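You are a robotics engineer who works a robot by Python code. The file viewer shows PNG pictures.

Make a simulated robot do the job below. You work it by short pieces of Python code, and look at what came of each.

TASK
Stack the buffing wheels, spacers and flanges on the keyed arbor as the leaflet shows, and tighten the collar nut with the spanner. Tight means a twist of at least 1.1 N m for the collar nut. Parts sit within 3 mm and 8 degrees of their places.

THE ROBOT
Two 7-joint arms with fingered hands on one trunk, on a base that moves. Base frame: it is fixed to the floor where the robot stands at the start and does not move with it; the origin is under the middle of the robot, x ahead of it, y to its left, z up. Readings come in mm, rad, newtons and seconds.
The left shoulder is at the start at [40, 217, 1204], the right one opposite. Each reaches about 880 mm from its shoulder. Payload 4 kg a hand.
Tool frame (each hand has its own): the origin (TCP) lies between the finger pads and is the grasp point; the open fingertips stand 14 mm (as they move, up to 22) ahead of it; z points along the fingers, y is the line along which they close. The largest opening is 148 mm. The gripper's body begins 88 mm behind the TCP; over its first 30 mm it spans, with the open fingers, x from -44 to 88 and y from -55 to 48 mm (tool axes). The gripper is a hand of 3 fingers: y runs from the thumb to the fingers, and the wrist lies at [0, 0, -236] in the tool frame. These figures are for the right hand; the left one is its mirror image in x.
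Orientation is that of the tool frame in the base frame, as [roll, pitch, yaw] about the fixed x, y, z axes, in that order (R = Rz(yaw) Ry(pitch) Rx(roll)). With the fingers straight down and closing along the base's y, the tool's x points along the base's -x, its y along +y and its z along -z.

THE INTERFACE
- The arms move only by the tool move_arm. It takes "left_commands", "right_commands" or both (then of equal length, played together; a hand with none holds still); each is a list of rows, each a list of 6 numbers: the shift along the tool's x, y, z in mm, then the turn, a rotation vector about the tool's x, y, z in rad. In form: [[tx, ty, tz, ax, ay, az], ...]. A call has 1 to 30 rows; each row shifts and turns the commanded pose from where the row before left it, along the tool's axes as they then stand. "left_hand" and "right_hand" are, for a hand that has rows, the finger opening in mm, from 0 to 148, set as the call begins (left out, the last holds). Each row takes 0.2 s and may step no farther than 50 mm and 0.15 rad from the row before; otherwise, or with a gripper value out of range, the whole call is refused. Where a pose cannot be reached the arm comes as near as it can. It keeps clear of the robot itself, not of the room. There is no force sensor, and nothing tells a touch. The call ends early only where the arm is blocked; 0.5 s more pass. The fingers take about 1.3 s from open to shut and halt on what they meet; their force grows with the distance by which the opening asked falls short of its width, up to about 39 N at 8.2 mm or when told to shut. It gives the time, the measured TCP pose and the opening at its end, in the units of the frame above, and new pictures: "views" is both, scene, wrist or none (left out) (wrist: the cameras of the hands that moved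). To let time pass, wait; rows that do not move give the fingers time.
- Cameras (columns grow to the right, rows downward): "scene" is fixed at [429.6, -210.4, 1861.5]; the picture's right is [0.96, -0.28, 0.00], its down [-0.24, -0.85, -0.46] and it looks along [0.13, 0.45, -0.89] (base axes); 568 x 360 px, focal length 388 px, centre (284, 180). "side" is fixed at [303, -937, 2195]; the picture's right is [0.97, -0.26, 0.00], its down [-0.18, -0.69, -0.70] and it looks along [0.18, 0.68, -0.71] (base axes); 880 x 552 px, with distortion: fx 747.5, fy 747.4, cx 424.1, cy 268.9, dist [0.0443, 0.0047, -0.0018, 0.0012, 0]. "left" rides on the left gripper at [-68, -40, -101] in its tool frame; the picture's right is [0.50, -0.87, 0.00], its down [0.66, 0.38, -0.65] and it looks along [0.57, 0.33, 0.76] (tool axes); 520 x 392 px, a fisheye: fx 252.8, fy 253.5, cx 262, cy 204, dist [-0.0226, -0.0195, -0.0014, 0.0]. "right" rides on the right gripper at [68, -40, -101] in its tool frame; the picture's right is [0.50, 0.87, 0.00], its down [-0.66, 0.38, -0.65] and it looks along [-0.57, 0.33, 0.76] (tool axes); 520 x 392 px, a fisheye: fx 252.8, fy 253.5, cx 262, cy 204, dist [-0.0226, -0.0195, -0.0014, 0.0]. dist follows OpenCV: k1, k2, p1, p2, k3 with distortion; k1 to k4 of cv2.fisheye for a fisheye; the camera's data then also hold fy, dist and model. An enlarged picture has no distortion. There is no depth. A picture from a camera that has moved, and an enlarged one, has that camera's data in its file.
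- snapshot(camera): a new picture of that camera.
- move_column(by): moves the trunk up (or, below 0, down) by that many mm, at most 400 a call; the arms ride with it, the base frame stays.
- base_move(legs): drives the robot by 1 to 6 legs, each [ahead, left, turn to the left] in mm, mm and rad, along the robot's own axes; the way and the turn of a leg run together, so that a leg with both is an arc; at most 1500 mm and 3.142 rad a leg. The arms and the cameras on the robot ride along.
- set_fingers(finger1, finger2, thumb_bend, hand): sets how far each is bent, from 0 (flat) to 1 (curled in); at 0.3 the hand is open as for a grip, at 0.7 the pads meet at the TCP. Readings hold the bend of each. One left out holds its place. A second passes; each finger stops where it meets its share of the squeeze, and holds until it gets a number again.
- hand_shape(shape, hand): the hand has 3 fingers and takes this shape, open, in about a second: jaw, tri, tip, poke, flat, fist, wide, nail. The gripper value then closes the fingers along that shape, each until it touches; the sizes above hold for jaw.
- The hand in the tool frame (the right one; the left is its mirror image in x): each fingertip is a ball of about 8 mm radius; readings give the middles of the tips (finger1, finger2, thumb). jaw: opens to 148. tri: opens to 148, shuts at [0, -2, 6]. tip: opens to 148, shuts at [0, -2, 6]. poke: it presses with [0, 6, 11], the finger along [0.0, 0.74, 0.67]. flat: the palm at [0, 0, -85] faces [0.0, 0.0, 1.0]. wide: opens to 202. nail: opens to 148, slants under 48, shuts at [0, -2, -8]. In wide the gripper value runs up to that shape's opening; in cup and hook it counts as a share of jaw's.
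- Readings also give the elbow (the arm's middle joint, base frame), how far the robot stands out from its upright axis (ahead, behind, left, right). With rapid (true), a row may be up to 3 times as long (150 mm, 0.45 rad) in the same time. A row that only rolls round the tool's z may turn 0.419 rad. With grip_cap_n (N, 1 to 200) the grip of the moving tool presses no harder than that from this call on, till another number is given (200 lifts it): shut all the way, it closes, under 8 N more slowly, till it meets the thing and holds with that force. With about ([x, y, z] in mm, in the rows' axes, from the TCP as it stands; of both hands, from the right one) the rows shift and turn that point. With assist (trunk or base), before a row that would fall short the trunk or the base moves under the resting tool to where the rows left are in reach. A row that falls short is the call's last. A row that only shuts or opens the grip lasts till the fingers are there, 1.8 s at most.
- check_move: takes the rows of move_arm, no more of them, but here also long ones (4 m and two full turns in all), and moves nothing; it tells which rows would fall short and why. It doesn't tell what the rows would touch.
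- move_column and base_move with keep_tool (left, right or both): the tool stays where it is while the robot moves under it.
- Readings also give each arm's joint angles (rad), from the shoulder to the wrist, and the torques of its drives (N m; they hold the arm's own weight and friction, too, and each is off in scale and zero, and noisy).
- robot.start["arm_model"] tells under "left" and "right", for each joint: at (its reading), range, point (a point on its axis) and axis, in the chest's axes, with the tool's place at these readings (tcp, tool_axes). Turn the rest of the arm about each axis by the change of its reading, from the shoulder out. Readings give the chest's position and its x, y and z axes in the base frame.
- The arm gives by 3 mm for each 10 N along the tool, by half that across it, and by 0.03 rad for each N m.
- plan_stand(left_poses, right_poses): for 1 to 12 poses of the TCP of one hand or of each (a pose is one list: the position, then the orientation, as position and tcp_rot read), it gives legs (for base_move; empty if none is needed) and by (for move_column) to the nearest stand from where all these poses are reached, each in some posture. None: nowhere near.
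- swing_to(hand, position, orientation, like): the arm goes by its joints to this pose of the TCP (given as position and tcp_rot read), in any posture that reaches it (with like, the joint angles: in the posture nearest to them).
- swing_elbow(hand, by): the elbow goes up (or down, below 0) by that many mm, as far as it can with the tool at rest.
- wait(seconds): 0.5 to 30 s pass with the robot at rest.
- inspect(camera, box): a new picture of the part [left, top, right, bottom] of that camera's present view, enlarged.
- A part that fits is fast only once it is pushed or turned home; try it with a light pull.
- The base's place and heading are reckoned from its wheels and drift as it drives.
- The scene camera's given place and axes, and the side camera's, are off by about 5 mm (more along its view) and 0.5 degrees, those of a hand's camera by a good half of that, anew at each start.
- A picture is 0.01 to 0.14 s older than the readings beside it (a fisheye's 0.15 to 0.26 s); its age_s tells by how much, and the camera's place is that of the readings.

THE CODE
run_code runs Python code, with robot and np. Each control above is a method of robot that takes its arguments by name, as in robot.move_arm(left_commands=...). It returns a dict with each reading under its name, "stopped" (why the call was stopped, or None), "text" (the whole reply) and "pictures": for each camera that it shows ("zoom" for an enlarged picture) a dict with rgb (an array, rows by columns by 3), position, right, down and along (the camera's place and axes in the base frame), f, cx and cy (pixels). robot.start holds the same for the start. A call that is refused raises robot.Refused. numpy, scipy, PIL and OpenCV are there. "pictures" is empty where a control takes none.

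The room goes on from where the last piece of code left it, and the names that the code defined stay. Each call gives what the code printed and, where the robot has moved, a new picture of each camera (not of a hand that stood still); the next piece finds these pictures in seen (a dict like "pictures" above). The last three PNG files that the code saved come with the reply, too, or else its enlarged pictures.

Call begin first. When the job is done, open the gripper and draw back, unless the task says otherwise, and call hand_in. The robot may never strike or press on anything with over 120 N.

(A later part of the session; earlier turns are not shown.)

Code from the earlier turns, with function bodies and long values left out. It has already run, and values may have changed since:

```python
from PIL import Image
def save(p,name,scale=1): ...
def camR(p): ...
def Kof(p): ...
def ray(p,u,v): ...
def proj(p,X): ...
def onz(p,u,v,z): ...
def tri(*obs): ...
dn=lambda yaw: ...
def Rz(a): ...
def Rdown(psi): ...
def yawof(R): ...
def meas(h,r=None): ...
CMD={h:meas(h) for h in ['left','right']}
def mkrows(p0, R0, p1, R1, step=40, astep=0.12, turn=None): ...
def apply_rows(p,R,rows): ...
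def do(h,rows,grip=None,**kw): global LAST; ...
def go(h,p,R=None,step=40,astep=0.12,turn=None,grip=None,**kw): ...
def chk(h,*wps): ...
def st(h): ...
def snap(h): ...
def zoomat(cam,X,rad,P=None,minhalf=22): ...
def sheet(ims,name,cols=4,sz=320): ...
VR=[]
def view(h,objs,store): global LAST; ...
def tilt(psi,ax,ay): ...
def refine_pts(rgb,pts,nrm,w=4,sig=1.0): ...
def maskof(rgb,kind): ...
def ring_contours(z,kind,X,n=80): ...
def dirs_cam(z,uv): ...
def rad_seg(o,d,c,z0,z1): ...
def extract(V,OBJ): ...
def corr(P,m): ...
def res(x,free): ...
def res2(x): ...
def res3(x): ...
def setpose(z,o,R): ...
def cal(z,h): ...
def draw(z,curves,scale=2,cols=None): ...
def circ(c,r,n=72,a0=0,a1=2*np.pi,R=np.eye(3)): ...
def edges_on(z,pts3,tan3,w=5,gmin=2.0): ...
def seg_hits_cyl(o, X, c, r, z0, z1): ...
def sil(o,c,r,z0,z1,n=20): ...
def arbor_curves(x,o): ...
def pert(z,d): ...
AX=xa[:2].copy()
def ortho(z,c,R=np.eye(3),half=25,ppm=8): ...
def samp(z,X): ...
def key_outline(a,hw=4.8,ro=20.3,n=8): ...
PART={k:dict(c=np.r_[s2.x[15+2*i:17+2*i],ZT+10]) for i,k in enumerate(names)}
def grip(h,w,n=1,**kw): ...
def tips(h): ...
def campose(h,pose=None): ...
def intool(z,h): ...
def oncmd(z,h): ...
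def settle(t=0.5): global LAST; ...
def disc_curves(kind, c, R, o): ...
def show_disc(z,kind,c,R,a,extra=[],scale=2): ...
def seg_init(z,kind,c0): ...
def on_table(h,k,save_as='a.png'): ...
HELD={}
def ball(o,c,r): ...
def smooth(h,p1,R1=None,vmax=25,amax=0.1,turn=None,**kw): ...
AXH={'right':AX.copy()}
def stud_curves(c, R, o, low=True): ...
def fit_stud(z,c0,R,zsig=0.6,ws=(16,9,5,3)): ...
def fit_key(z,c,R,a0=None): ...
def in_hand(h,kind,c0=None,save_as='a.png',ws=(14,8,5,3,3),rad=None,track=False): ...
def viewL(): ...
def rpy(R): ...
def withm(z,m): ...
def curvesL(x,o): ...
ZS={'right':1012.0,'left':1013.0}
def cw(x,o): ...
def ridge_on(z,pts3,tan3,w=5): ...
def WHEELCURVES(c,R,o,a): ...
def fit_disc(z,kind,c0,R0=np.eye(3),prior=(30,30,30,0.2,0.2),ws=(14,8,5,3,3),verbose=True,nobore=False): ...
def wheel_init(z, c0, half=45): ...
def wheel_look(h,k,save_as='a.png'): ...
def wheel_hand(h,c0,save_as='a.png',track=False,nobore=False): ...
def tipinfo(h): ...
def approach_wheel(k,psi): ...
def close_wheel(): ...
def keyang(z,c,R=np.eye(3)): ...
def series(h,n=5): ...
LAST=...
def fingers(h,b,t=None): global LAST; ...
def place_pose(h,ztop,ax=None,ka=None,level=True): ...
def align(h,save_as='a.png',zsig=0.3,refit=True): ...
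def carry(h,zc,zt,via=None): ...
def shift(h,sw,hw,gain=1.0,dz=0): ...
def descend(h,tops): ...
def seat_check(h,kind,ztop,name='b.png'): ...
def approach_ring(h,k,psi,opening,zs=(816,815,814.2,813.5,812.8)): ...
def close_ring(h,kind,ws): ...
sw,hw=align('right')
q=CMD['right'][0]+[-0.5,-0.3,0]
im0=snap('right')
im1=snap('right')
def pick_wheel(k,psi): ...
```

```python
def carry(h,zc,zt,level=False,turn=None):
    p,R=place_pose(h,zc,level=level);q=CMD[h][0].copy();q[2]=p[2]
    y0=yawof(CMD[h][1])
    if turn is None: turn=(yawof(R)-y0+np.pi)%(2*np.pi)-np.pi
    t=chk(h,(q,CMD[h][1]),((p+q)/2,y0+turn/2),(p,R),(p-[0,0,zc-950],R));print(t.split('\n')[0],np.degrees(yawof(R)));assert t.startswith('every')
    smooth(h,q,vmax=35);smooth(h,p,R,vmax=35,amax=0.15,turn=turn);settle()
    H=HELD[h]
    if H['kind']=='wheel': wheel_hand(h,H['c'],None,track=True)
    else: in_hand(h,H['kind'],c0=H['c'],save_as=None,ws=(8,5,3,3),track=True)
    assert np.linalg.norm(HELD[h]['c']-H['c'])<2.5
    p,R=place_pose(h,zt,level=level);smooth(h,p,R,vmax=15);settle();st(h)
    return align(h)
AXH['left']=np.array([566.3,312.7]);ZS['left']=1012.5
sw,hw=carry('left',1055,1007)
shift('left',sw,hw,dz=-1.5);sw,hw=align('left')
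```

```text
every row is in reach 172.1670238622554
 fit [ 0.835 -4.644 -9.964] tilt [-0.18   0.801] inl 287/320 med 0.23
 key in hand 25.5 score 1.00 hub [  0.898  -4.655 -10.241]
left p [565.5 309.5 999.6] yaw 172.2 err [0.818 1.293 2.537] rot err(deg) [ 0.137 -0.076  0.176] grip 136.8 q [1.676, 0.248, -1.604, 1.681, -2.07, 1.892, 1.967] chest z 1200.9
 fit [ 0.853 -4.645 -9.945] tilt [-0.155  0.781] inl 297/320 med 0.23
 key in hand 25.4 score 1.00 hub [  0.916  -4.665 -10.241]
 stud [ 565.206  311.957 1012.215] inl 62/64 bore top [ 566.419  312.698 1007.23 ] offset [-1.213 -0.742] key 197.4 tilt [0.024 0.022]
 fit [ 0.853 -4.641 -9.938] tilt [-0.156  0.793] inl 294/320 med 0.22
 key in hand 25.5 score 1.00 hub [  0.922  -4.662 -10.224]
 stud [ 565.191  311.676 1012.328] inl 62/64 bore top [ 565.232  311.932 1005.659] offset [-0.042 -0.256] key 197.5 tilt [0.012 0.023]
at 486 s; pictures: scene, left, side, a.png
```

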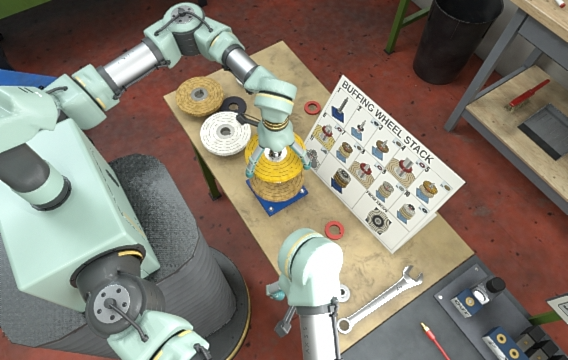

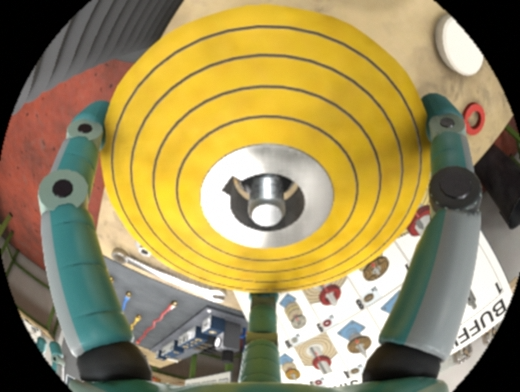

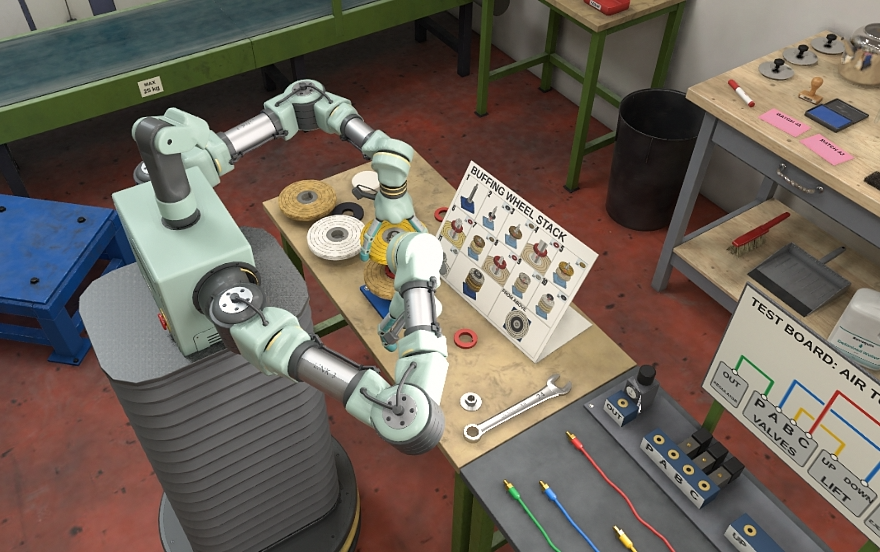

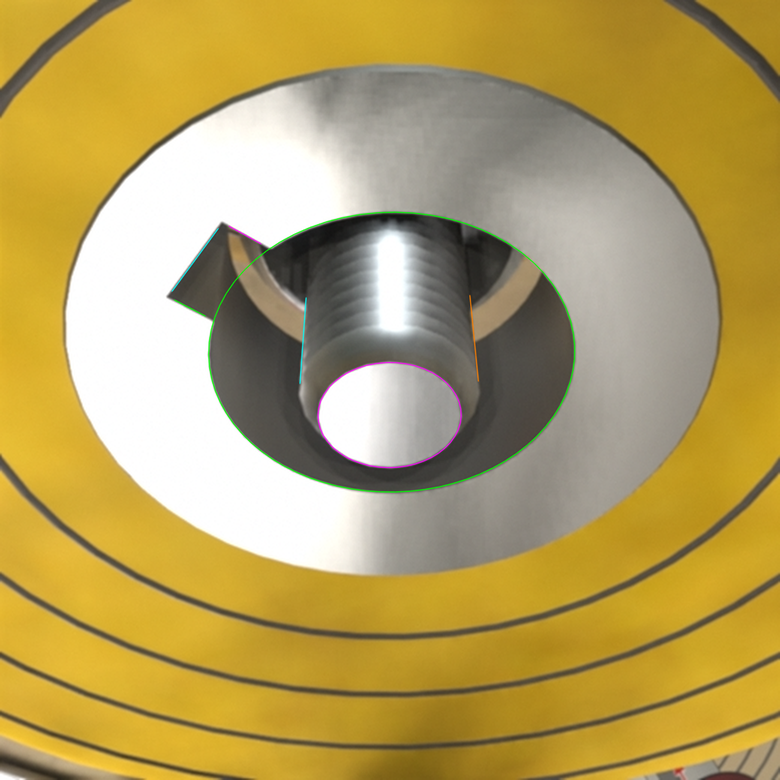

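```python
st('left');sw,hw=align('left',zsig=3,refit=False)
ZS['left']=0.5*(sw[2]+1012.0)
sw,hw=align('left',refit=False)
shift('left',sw,hw,0.8)
def descend(h,tops):
    ims=[];e0=LAST[h+'_position'][2]-CMD[h][0][2]
    for zt_ in tops:
        p,R=CMD[h];cur=(p+R@HELD[h]['c'])[2];q=p+[0,0,zt_-cur];c_old=HELD[h]['c'].copy()
        smooth(h,q,vmax=3.5);settle();st(h)
        sw,hw=align(h);ims.append(np.array(Image.open('a.png')))
        if np.linalg.norm(HELD[h]['c']-c_old)>1.5 or LAST[h+'_position'][2]-q[2]-e0>3.0:
            print('RESISTANCE');sheet(ims,'a.png',3,500);return False
    sheet(ims,'a.png',3,500);return True
ok=descend('left',(998,990,976))
```

```text
left p [564.8 308.7 996.4] yaw 172.2 err [1.33  1.235 0.837] rot err(deg) [ 0.269 -0.037  0.231] grip 136.8 q [1.672, 0.248, -1.604, 1.686, -2.072, 1.89, 1.972] chest z 1200.9
 stud [ 565.516  311.451 1011.897] inl 62/64 bore top [ 565.223  311.932 1005.674] offset [ 0.293 -0.481] key 197.5 tilt [0.012 0.023]
 stud [ 565.428  311.487 1012.002] inl 62/64 bore top [ 565.291  311.917 1005.619] offset [ 0.137 -0.43 ] key 197.5 tilt [0.012 0.023]
left p [563.4 307.  987.8] yaw 172.2 err [-0.179 -0.121 -0.289] rot err(deg) [ 0.269 -0.037  0.231] grip 136.8 q [1.658, 0.246, -1.609, 1.689, -2.082, 1.88, 1.983] chest z 1200.9
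 fit [ 0.973 -4.628 -9.905] tilt [-0.158  0.851] inl 282/320 med 0.22
 key in hand 25.6 score 1.00 hub [  1.045  -4.651 -10.168]
 stud [ 566.162  311.706 1012.076] inl 60/64 bore top [565.455 311.581 998.178] offset [0.708 0.125] key 197.6 tilt [-0.046  0.029]
left p [563.  308.5 981.2] yaw 172.2 err [-0.579  1.379  1.076] rot err(deg) [ 0.269 -0.037  0.231] grip 136.8 q [1.644, 0.248, -1.614, 1.689, -2.091, 1.869, 1.988] chest z 1200.9
 fit [ 1.071 -4.671 -9.808] tilt [-0.157  0.923] inl 269/320 med 0.23
 key in hand 25.7 score 1.00 hub [  1.147  -4.693 -10.035]
 stud [ 565.761  311.586 1011.778] inl 58/64 bore top [565.55  311.566 990.006] offset [0.211 0.02 ] key 197.7 tilt [-0.117  0.04 ]
left p [565.  307.5 966.8] yaw 172.2 err [1.421 0.379 0.578] rot err(deg) [ 0.269 -0.037  0.231] grip 137.1 q [1.618, 0.248, -1.625, 1.693, -2.11, 1.85, 2.0] chest z 1200.9
 fit [ 1.27  -4.833 -9.703] tilt [-0.151  1.037] inl 247/320 med 0.23
 key in hand 25.8 score 1.00 hub [ 1.352 -4.803 -9.897]
 stud [ 566.526  311.749 1012.02 ] inl 63/64 bore top [565.768 311.67  975.98 ] offset [0.758 0.079] key 197.8 tilt [-0.229  0.062]
at 492 s; pictures: scene, left, side, a.png
```

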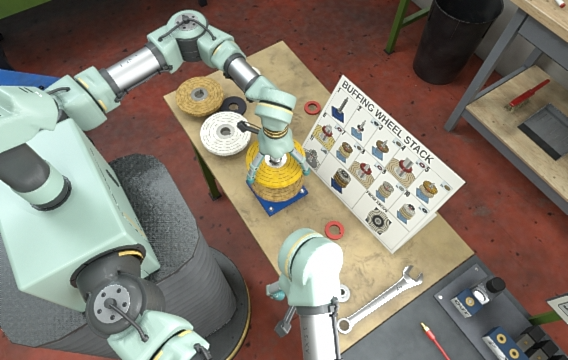

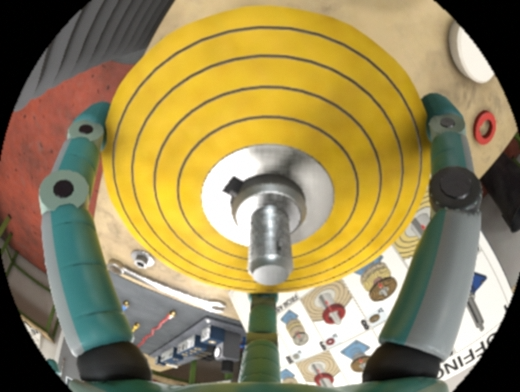

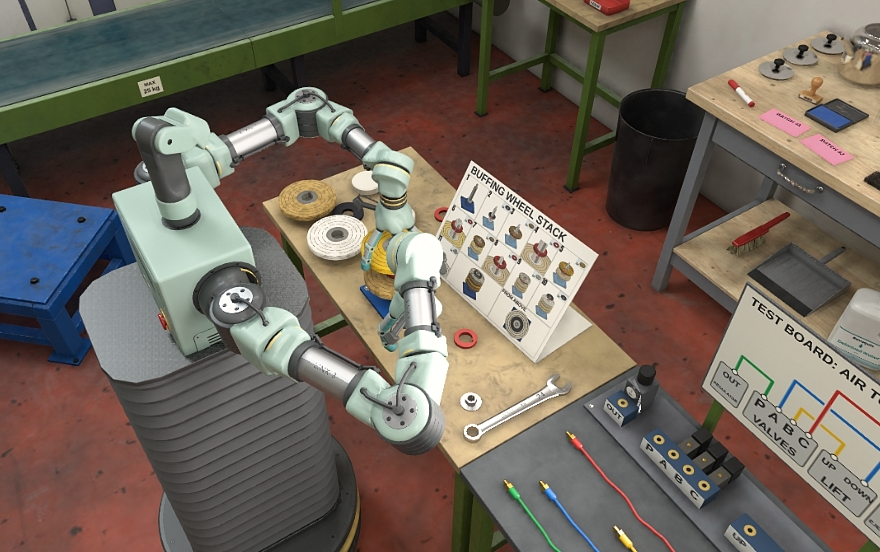

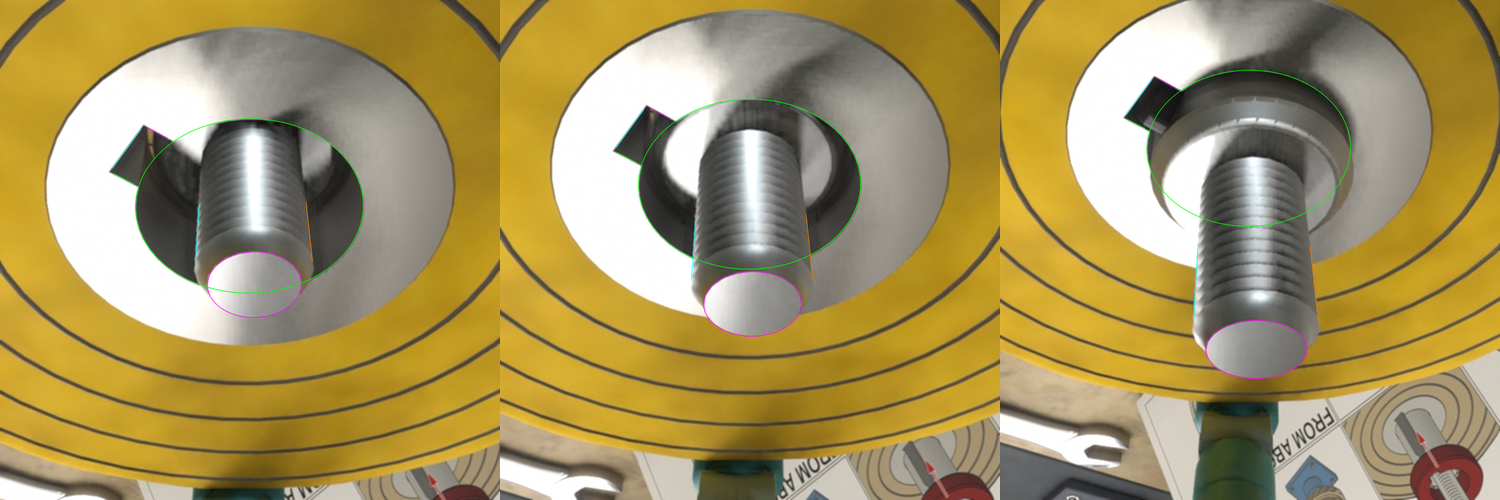

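```python
q=CMD['left'][0]+[0.5,0.1,0];q[2]=932
smooth('left',q,vmax=8);settle();st('left');im0=snap('left')
fingers('left',0.15);settle(1);im1=snap('left')
q[2]=1080;smooth('left',q,vmax=40);settle()
seat_check('left','wheel',916,'c.png')
smooth('left',[450,680,1080],np.radians(100),vmax=45,amax=0.18)
# spacer a: keyway 302.8 deg -> turn by -105 deg
c=PART['spa']['c'];psi=np.radians(100)
print(chk('right',([c[0]-30,c[1]-30,1040],psi),([c[0],c[1],900],psi),([c[0],c[1],812],psi)))
n_=np.array([np.cos(0.3),np.sin(0.3)]);print('leaflet bottom n',onz(cal(VR[0]['P'],'right'),140,221,800)[:2]@n_,onz(cal(VR[0]['P'],'right'),344,275,800)[:2]@n_,'spa n',c[:2]@n_)
```

```text
left p [565.  306.1 933.4] yaw 172.2 err [ 0.921 -1.121  1.4  ] rot err(deg) [ 0.269 -0.037  0.231] grip 137.1 q [1.557, 0.244, -1.651, 1.684, -2.15, 1.805, 2.021] chest z 1200.9
 fit [565.89  311.884 917.629] tilt [0.036 0.451] inl 232/320 med 0.03
every row is in reach
right fingertips at the last pose, as now bent (base frame): [[675.0, 91.0, 807.0], [662.0, 166.0, 807.0], [733.0, 140.0, 807.0]]
leaflet bottom n 803.7980169168535 757.9042883454438 spa n 698.1116949849286
at 502 s; pictures: scene, left, side, c.png
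```

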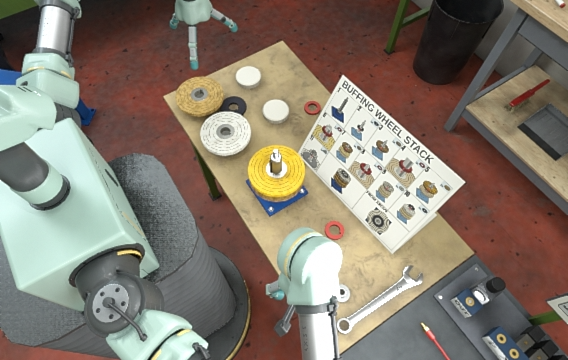

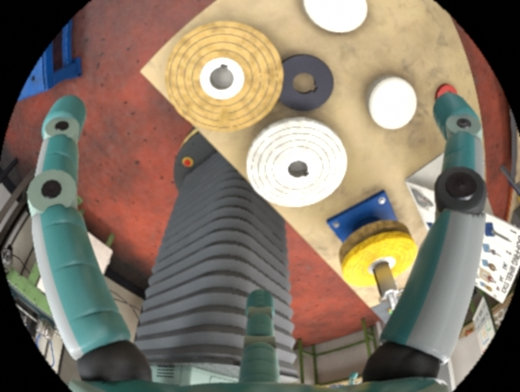

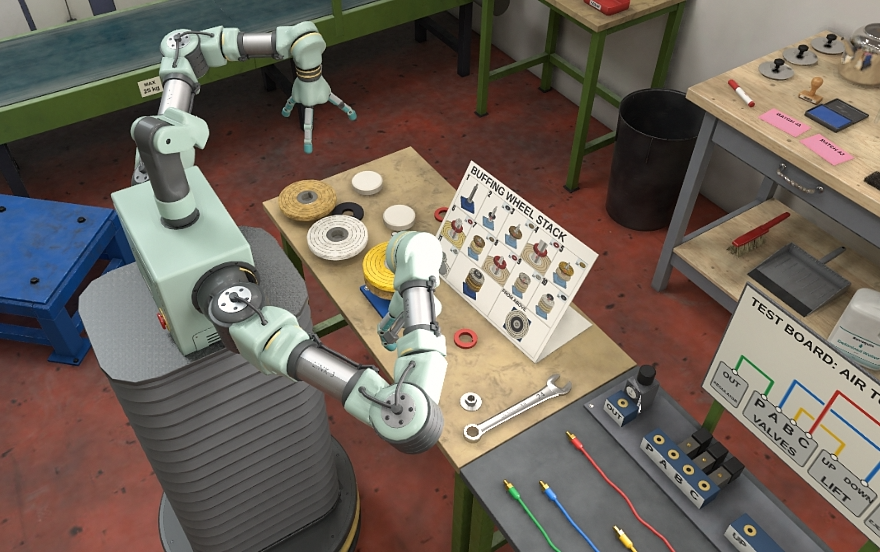

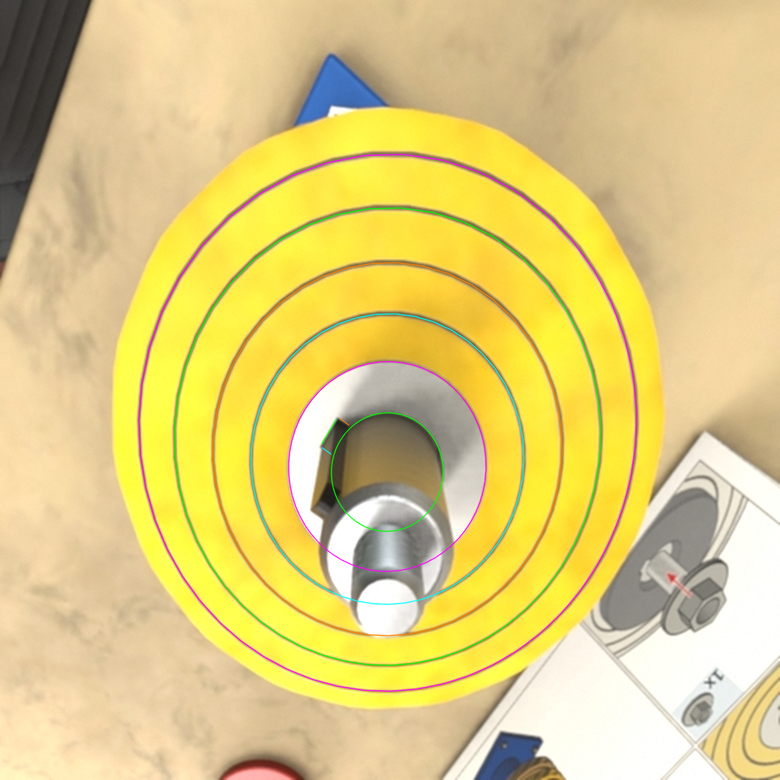

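```python
c=PART['spa']['c'];psi=np.radians(100)
smooth('right',[c[0]-30,c[1]-30,1040],psi,vmax=45,amax=0.18);smooth('right',[c[0],c[1],900],vmax=35)
approach_ring('right','spa',psi,68,zs=(816,815.2,814.4,813.6,812.8))
smooth('right',CMD['right'][0]+[0,0,0.6],vmax=3)
close_ring('right','red',(58,53,49,45))
```

```text
Traceback (most recent call last):
  File "code60", line 3, in <module>
    smooth('right',[c[0]-30,c[1]-30,1040],psi,vmax=45,amax=0.18);smooth('right',[c[0],c[1],900],vmax=35)
    ~~~~~~^^^^^^^^^^^^^^^^^^^^^^^^^^^^^^^^^^^^^^^^^^^^^^^^^^^^^^
  File "code28", line 14, in smooth
    return do(h,rows,**kw)
  File "code7", line 31, in do
    r=robot.move_arm(**a,**kw);LAST=r
Refused: row 6 steps farther than a row can; nothing moved
at 502 s; pictures: scene, side
```

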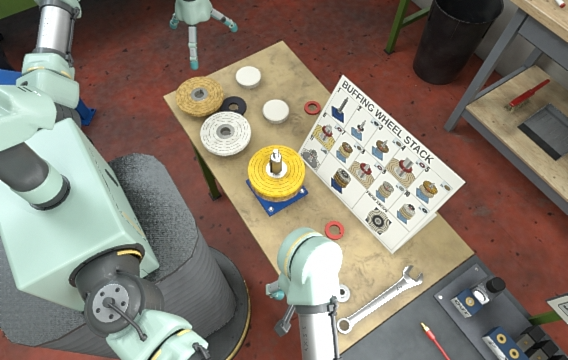

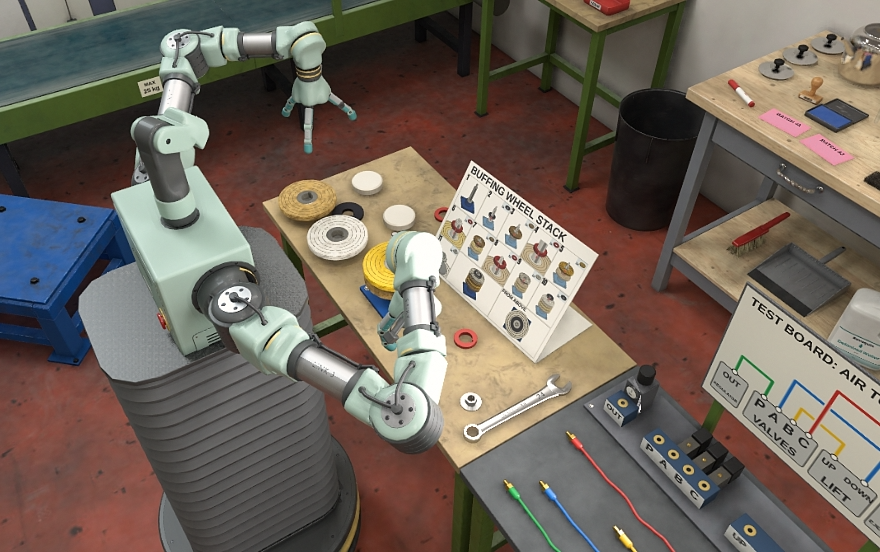

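```python
_smooth=smooth
def smooth(h,p1,R1=None,vmax=25,amax=0.1,turn=None,**kw): return _smooth(h,p1,R1,min(vmax,48),min(amax,0.145),turn,**kw)
c=PART['spa']['c'];psi=np.radians(100)
smooth('right',[c[0]-30,c[1]-30,1040],psi,vmax=45,amax=0.14);smooth('right',[c[0],c[1],900],vmax=35)
approach_ring('right','spa',psi,68,zs=(816,815.2,814.4,813.6,812.8))
smooth('right',CMD['right'][0]+[0,0,0.6],vmax=3)
close_ring('right','red',(58,53,49,45))
```

```text
fit [689.479 133.497 807.252] tilt [-0.029 -0.179] inl 116/140 med 0.21
spa moved [-0.334  1.159 -1.148] key 302.9 (was 302.8) score 0.90
 fit [690.095 132.93  807.495] tilt [ 0.048 -0.171] inl 123/140 med 0.18
spa moved [ 0.617 -0.567  0.243] key 302.9 (was 302.9) score 0.83
 fit [-0.021  0.129  8.095] tilt [-0.18  -0.093] inl 126/140 med 0.16
 key in hand 202.9 score 0.88
  cmd 816 meas 816.9 top in hand 8.10
 fit [0.009 0.705 7.339] tilt [-0.166 -0.056] inl 127/140 med 0.14
 key in hand 202.9 score 0.87
  cmd 815.2 meas 816.5 top in hand 7.34
 fit [-0.177  0.617  6.782] tilt [-0.184 -0.153] inl 125/140 med 0.16
 key in hand 202.9 score 0.87
  cmd 814.4 meas 815.2 top in hand 6.78
 fit [0.311 0.453 6.507] tilt [-0.208 -0.216] inl 127/140 med 0.14
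 key in hand 202.9 score 0.87
  cmd 813.6 meas 814.5 top in hand 6.51
 fit [0.263 0.359 6.597] tilt [-0.266  0.01 ] inl 128/140 med 0.16
 key in hand 202.9 score 0.88
  cmd 812.8 meas 814.5 top in hand 6.60
58 grip 57.2 r [37.93  38.426 37.209] z [7.3 6.1 5.4] tcp [689.4, 133.6, 816.7]
53 grip 53.8 r [34.151 34.569 34.6  ] z [6.  6.1 6.3] tcp [689.3, 133.7, 816.2]
49 grip 51.9 r [32.882 32.336 33.115] z [5.8 5.3 5.1] tcp [690.8, 131.7, 815.0]
45 grip 52.0 r [31.655 32.336 31.2  ] z [4.7 5.3 4.2] tcp [690.9, 131.5, 814.7]
 fit [-0.421  0.269  5.761] tilt [-0.52  -0.082] inl 120/140 med 0.12
 key in hand 202.5 score 0.89
 grip 52.0 r [31.655 32.336 31.2  ] z [4.7 5.3 4.2] tcp [690.6, 132.8, 820.4]
 fit [-0.549  0.409  5.833] tilt [-0.61  -0.096] inl 121/140 med 0.13
 key in hand 202.2 score 0.89
 grip 52.0 r [31.655 33.717 31.2  ] z [4.7 5.2 4.2] tcp [690.6, 132.8, 820.4]
 fit [-0.423  0.555  5.786] tilt [-0.69  -0.139] inl 122/140 med 0.11
 key in hand 202.6 score 0.89
at 530 s; pictures: scene, right, side, a.png, b.png, c.png
```

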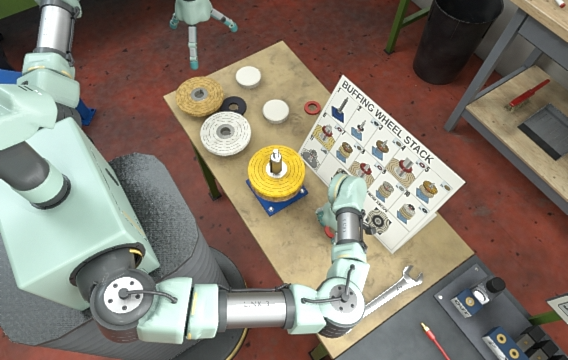

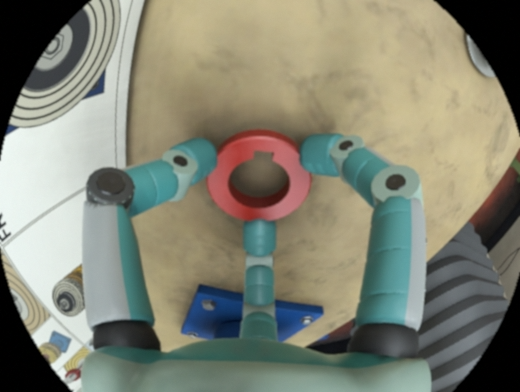

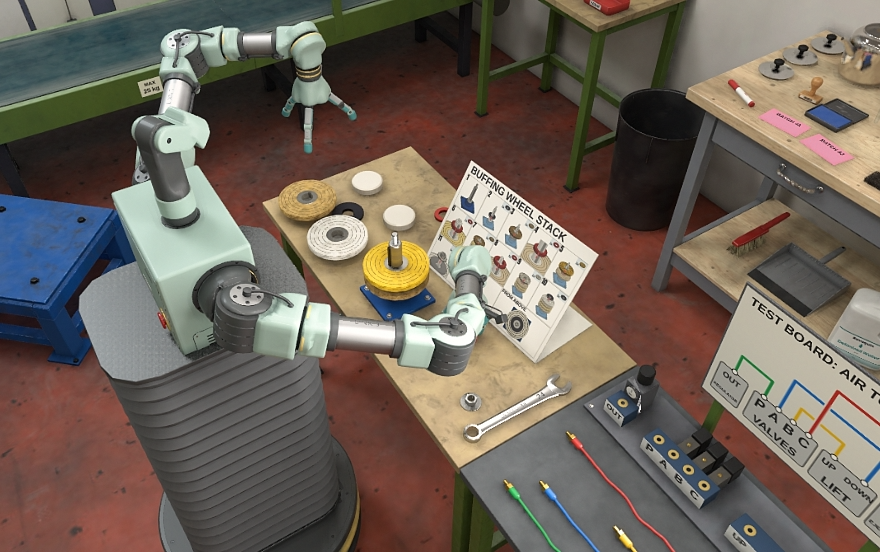

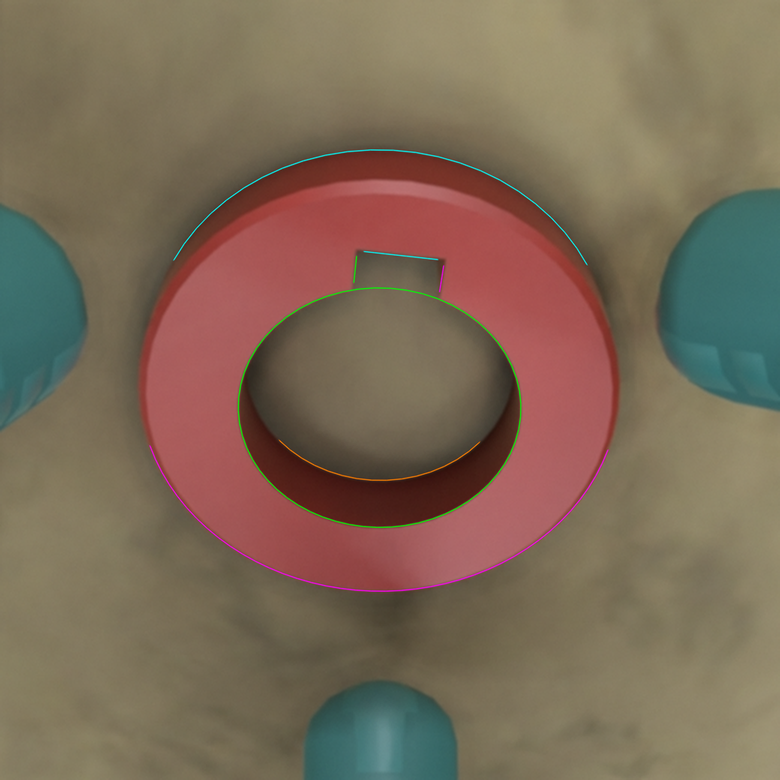

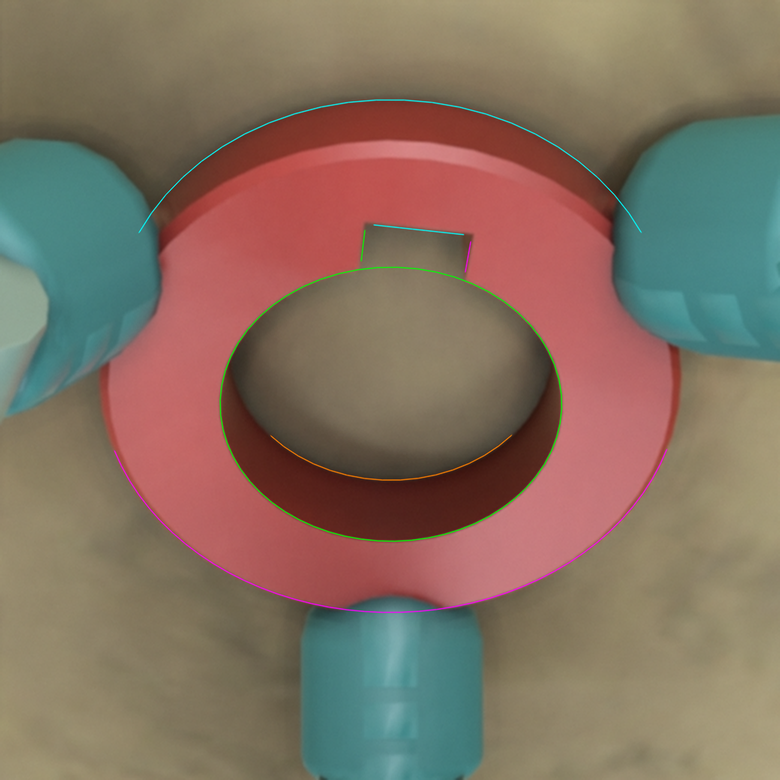

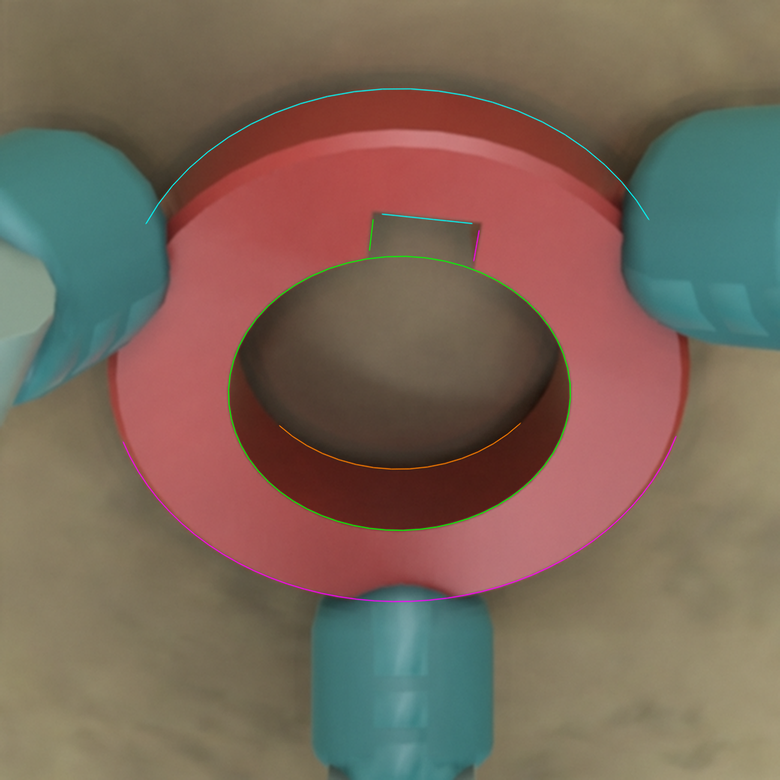

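```python
AXH['right']=np.array([567.3,311.]);ZS['right']=1011.7
sw,hw=carry('right',1042,997,level=True)
shift('right',sw,hw,dz=-1.5);sw,hw=align('right')
assert np.linalg.norm((sw-hw)[:2])<1.0
shift('right',sw,hw,0.7)
ok=descend('right',(988,981,968))
```

```text
every row is in reach -5.088749657799818
 fit [-0.749  0.574  5.972] tilt [-0.382 -0.153] inl 122/140 med 0.28
 key in hand 202.4 score 1.00
right p [ 565.6  311.1 1004.4] yaw -4.8 err [-0.905  0.608  1.428] rot err(deg) [0.096 0.049 0.085] grip 52.1 q [1.466, 0.199, -1.309, 1.672, -2.489, 2.288, 2.562] chest z 1204.8
 fit [-0.716  0.537  5.9  ] tilt [-0.509  0.205] inl 105/140 med 0.26
 key in hand 202.5 score 1.00
 stud [ 568.173  312.038 1011.688] inl 58/64 bore top [567.259 310.978 997.142] offset [0.914 1.06 ] key 197.6 tilt [0.248 0.489]
 fit [-0.691  0.472  5.921] tilt [-0.487  0.171] inl 106/140 med 0.26
 key in hand 202.9 score 1.00
 stud [ 566.992  311.467 1011.534] inl 57/64 bore top [568.146 311.97  995.585] offset [-1.155 -0.503] key 197.9 tilt [0.212 0.471]
Traceback (most recent call last):
  File "code62", line 5, in <module>
    assert np.linalg.norm((sw-hw)[:2])<1.0
           ^^^^^^^^^^^^^^^^^^^^^^^^^^^^^^^
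AssertionError
at 541 s; pictures: scene, right, side, a.png
```

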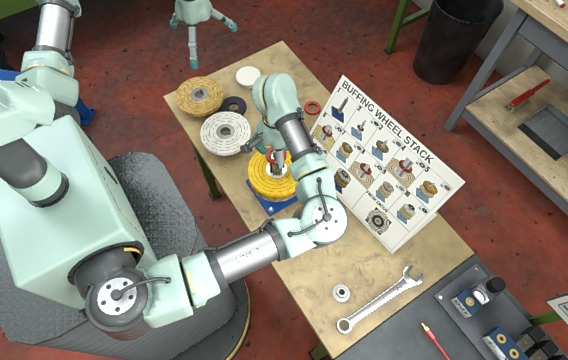

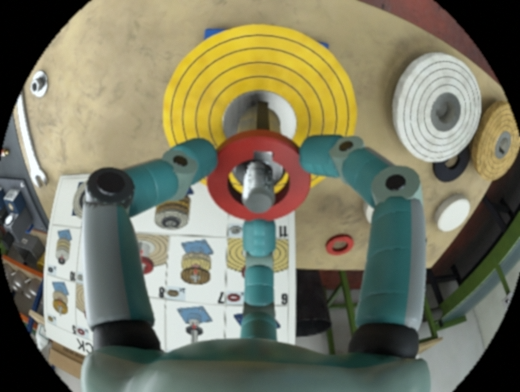

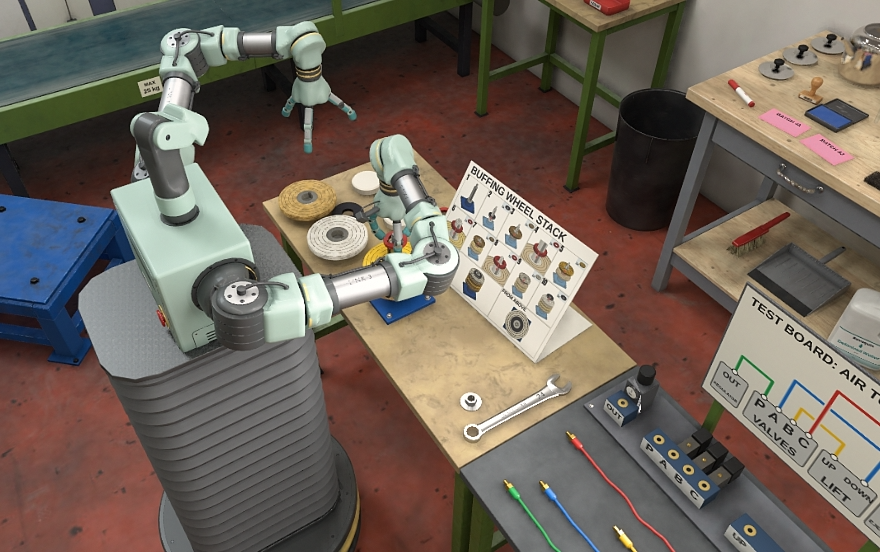

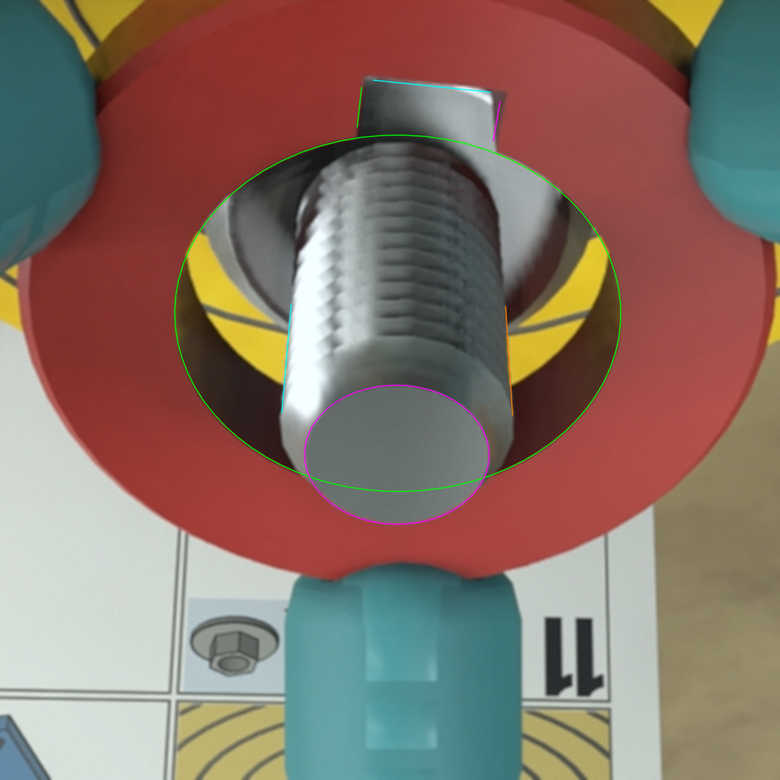

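```python
shift('right',sw,hw,0.6);sw,hw=align('right',zsig=1.0)
assert np.linalg.norm((sw-hw)[:2])<1.2
shift('right',sw,hw,0.4)
ok=descend('right',(988,981,968))
```

```text
fit [-0.68   0.458  5.874] tilt [-0.509  0.247] inl 103/140 med 0.24
 key in hand 202.8 score 1.00
 stud [ 567.291  311.521 1011.501] inl 61/64 bore top [567.444 311.67  995.623] offset [-0.152 -0.149] key 197.8 tilt [0.29  0.486]
right p [566.3 310.3 995.1] yaw -5.0 err [-0.365 -0.891  1.226] rot err(deg) [ 0.096  0.049 -0.029] grip 52.1 q [1.433, 0.194, -1.297, 1.67, -2.532, 2.302, 2.546] chest z 1206.7
 fit [-0.674  0.455  5.861] tilt [-0.551  0.275] inl 99/140 med 0.23
 key in hand 202.6 score 1.00
 stud [ 567.535  311.768 1011.715] inl 59/64 bore top [567.358 311.603 988.076] offset [0.177 0.165] key 197.6 tilt [0.321 0.525]
right p [566.6 310.7 987.2] yaw -4.8 err [-0.065 -0.491  0.339] rot err(deg) [0.096 0.049 0.085] grip 52.1 q [1.419, 0.195, -1.3, 1.67, -2.539, 2.292, 2.548] chest z 1206.7
 fit [-0.643  0.477  5.884] tilt [-0.564  0.143] inl 100/140 med 0.27
 key in hand 202.4 score 1.00
 stud [ 566.766  312.139 1011.541] inl 61/64 bore top [567.287 311.642 981.123] offset [-0.521  0.497] key 197.5 tilt [0.191 0.549]
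right p [565.9 310.8 975. ] yaw -4.8 err [-0.765 -0.391  1.116] rot err(deg) [0.096 0.049 0.085] grip 52.0 q [1.395, 0.197, -1.309, 1.67, -2.552, 2.272, 2.555] chest z 1206.7
 fit [-0.897  0.214  6.074] tilt [-0.01  -0.081] inl 75/140 med 0.42
 key in hand 201.6 score 1.00
 stud [ 566.696  311.745 1011.548] inl 58/64 bore top [567.553 311.342 967.854] offset [-0.857  0.402] key 196.6 tilt [-0.079  0.017]
at 549 s; pictures: scene, right, side, a.png
```

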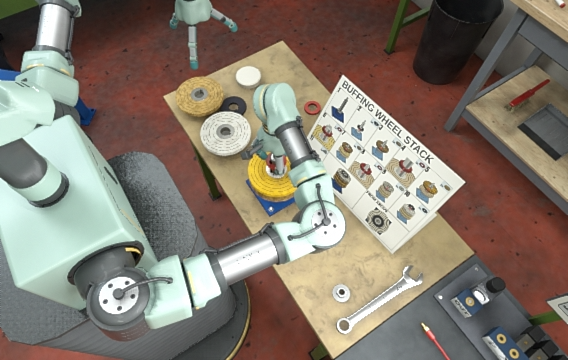

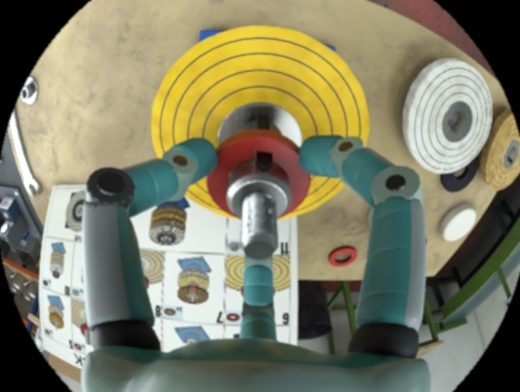

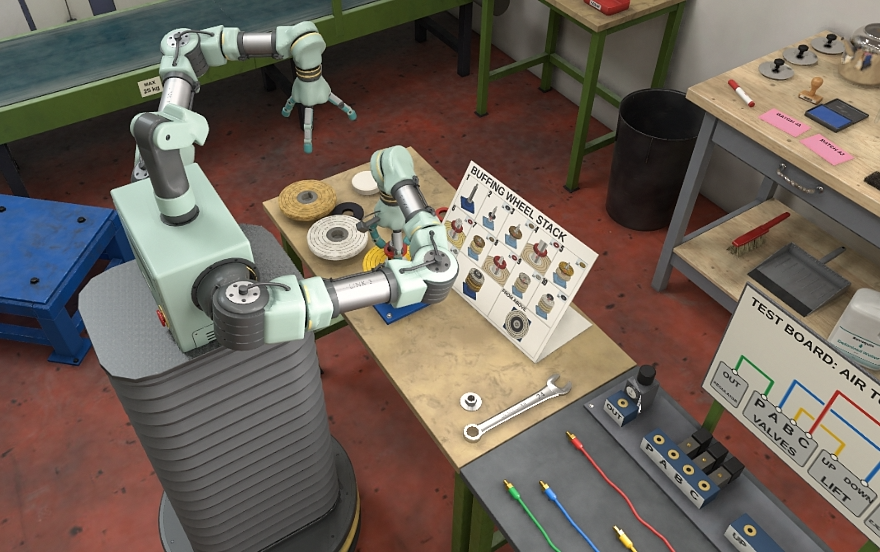

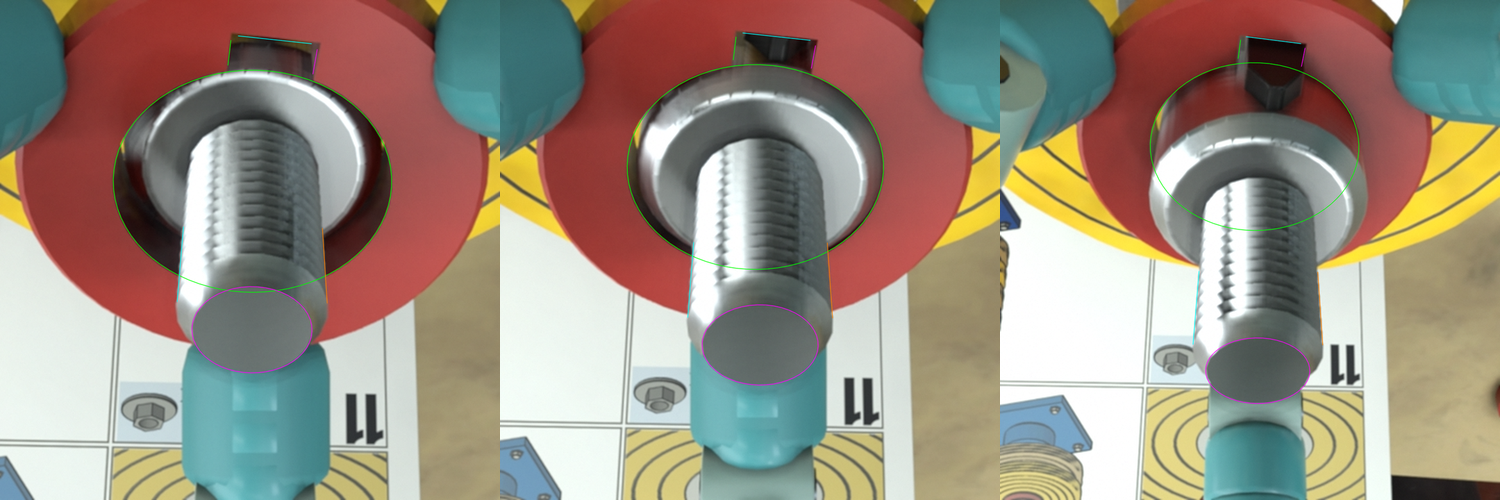

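```python
q=CMD['right'][0]+[-0.5,0.2,0];q[2]=935
smooth('right',q,vmax=8);settle();st('right');im0=snap('right')
grip('right',72,3);settle(1);im1=snap('right')
q[2]=1075;smooth('right',q,vmax=40);settle()
im2=zoomat('right',[*AX,927],50)
smooth('right',[560,60,1075],vmax=45)
smooth('right',[560,-120,1060],0.3,vmax=45)
sheet([im0,im1,im2,zoomat('side',[*AX,920],110)],'a.png',2,520)
pick_wheel('brL',np.radians(68))
```

```text
right p [565.4 311.7 936.1] yaw -4.8 err [-0.765  0.309  1.1  ] rot err(deg) [0.096 0.049 0.085] grip 52.1 q [1.321, 0.199, -1.332, 1.663, -2.592, 2.213, 2.573] chest z 1206.7
 fit [403.502 700.228 843.335] tilt [ 0.163 -0.325] inl 315/320 med 0.19
brL moved [-1.744 -0.485  0.45 ] key 57.3 (was 58.0) score 0.85
 fit [403.875 700.775 842.699] tilt [ 0.13  -0.356] inl 313/320 med 0.24
brL moved [ 0.372  0.547 -0.636] key 57.2 (was 57.3) score 0.86
left p [403.  700.4 833.2] yaw 68.3 err [-0.875 -0.375  1.501] rot err(deg) [0.023 0.212 0.273] grip 156.7 q [1.592, 1.182, -2.051, 1.772, -2.035, 1.321, -0.433] chest z 1204.0
 fit [403.343 700.122 842.486] tilt [ 0.068 -0.296] inl 289/320 med 0.25
brL moved [-0.532 -0.653 -0.213] key 57.1 (was 57.2) score 0.89
 grip 145.3 r [92.612 92.303 90.802] z [1.8 1.1 1.7] tcp [403.4, 701.4, 832.5]
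 grip 139.9 r [88.193 84.134 91.3  ] z [1.6 3.1 1.8] tcp [403.3, 701.5, 833.0]
 fit [ -2.075  -2.973 -10.405] tilt [-0.212  0.203] inl 293/320 med 0.25
 key in hand 349.1 score 0.86 hub [ -2.046  -3.042 -10.696]
 grip 139.5 r [88.193 84.134 91.3  ] z [1.6 3.1 1.8] tcp [403.2, 699.3, 838.6]
 fit [-2.07  -3.105 -9.964] tilt [-0.233  0.453] inl 295/320 med 0.25
 key in hand 349.0 score 0.87 hub [ -2.028  -3.164 -10.196]
 grip 139.5 r [88.193 84.134 91.3  ] z [1.6 3.1 1.8] tcp [403.2, 699.3, 838.6]
 fit [-2.077 -3.111 -9.968] tilt [-0.234  0.431] inl 293/320 med 0.25
 key in hand 349.0 score 0.88 hub [ -2.03   -3.165 -10.204]
at 578 s; pictures: scene, right, left, side, a.png, b.png, c.png
```

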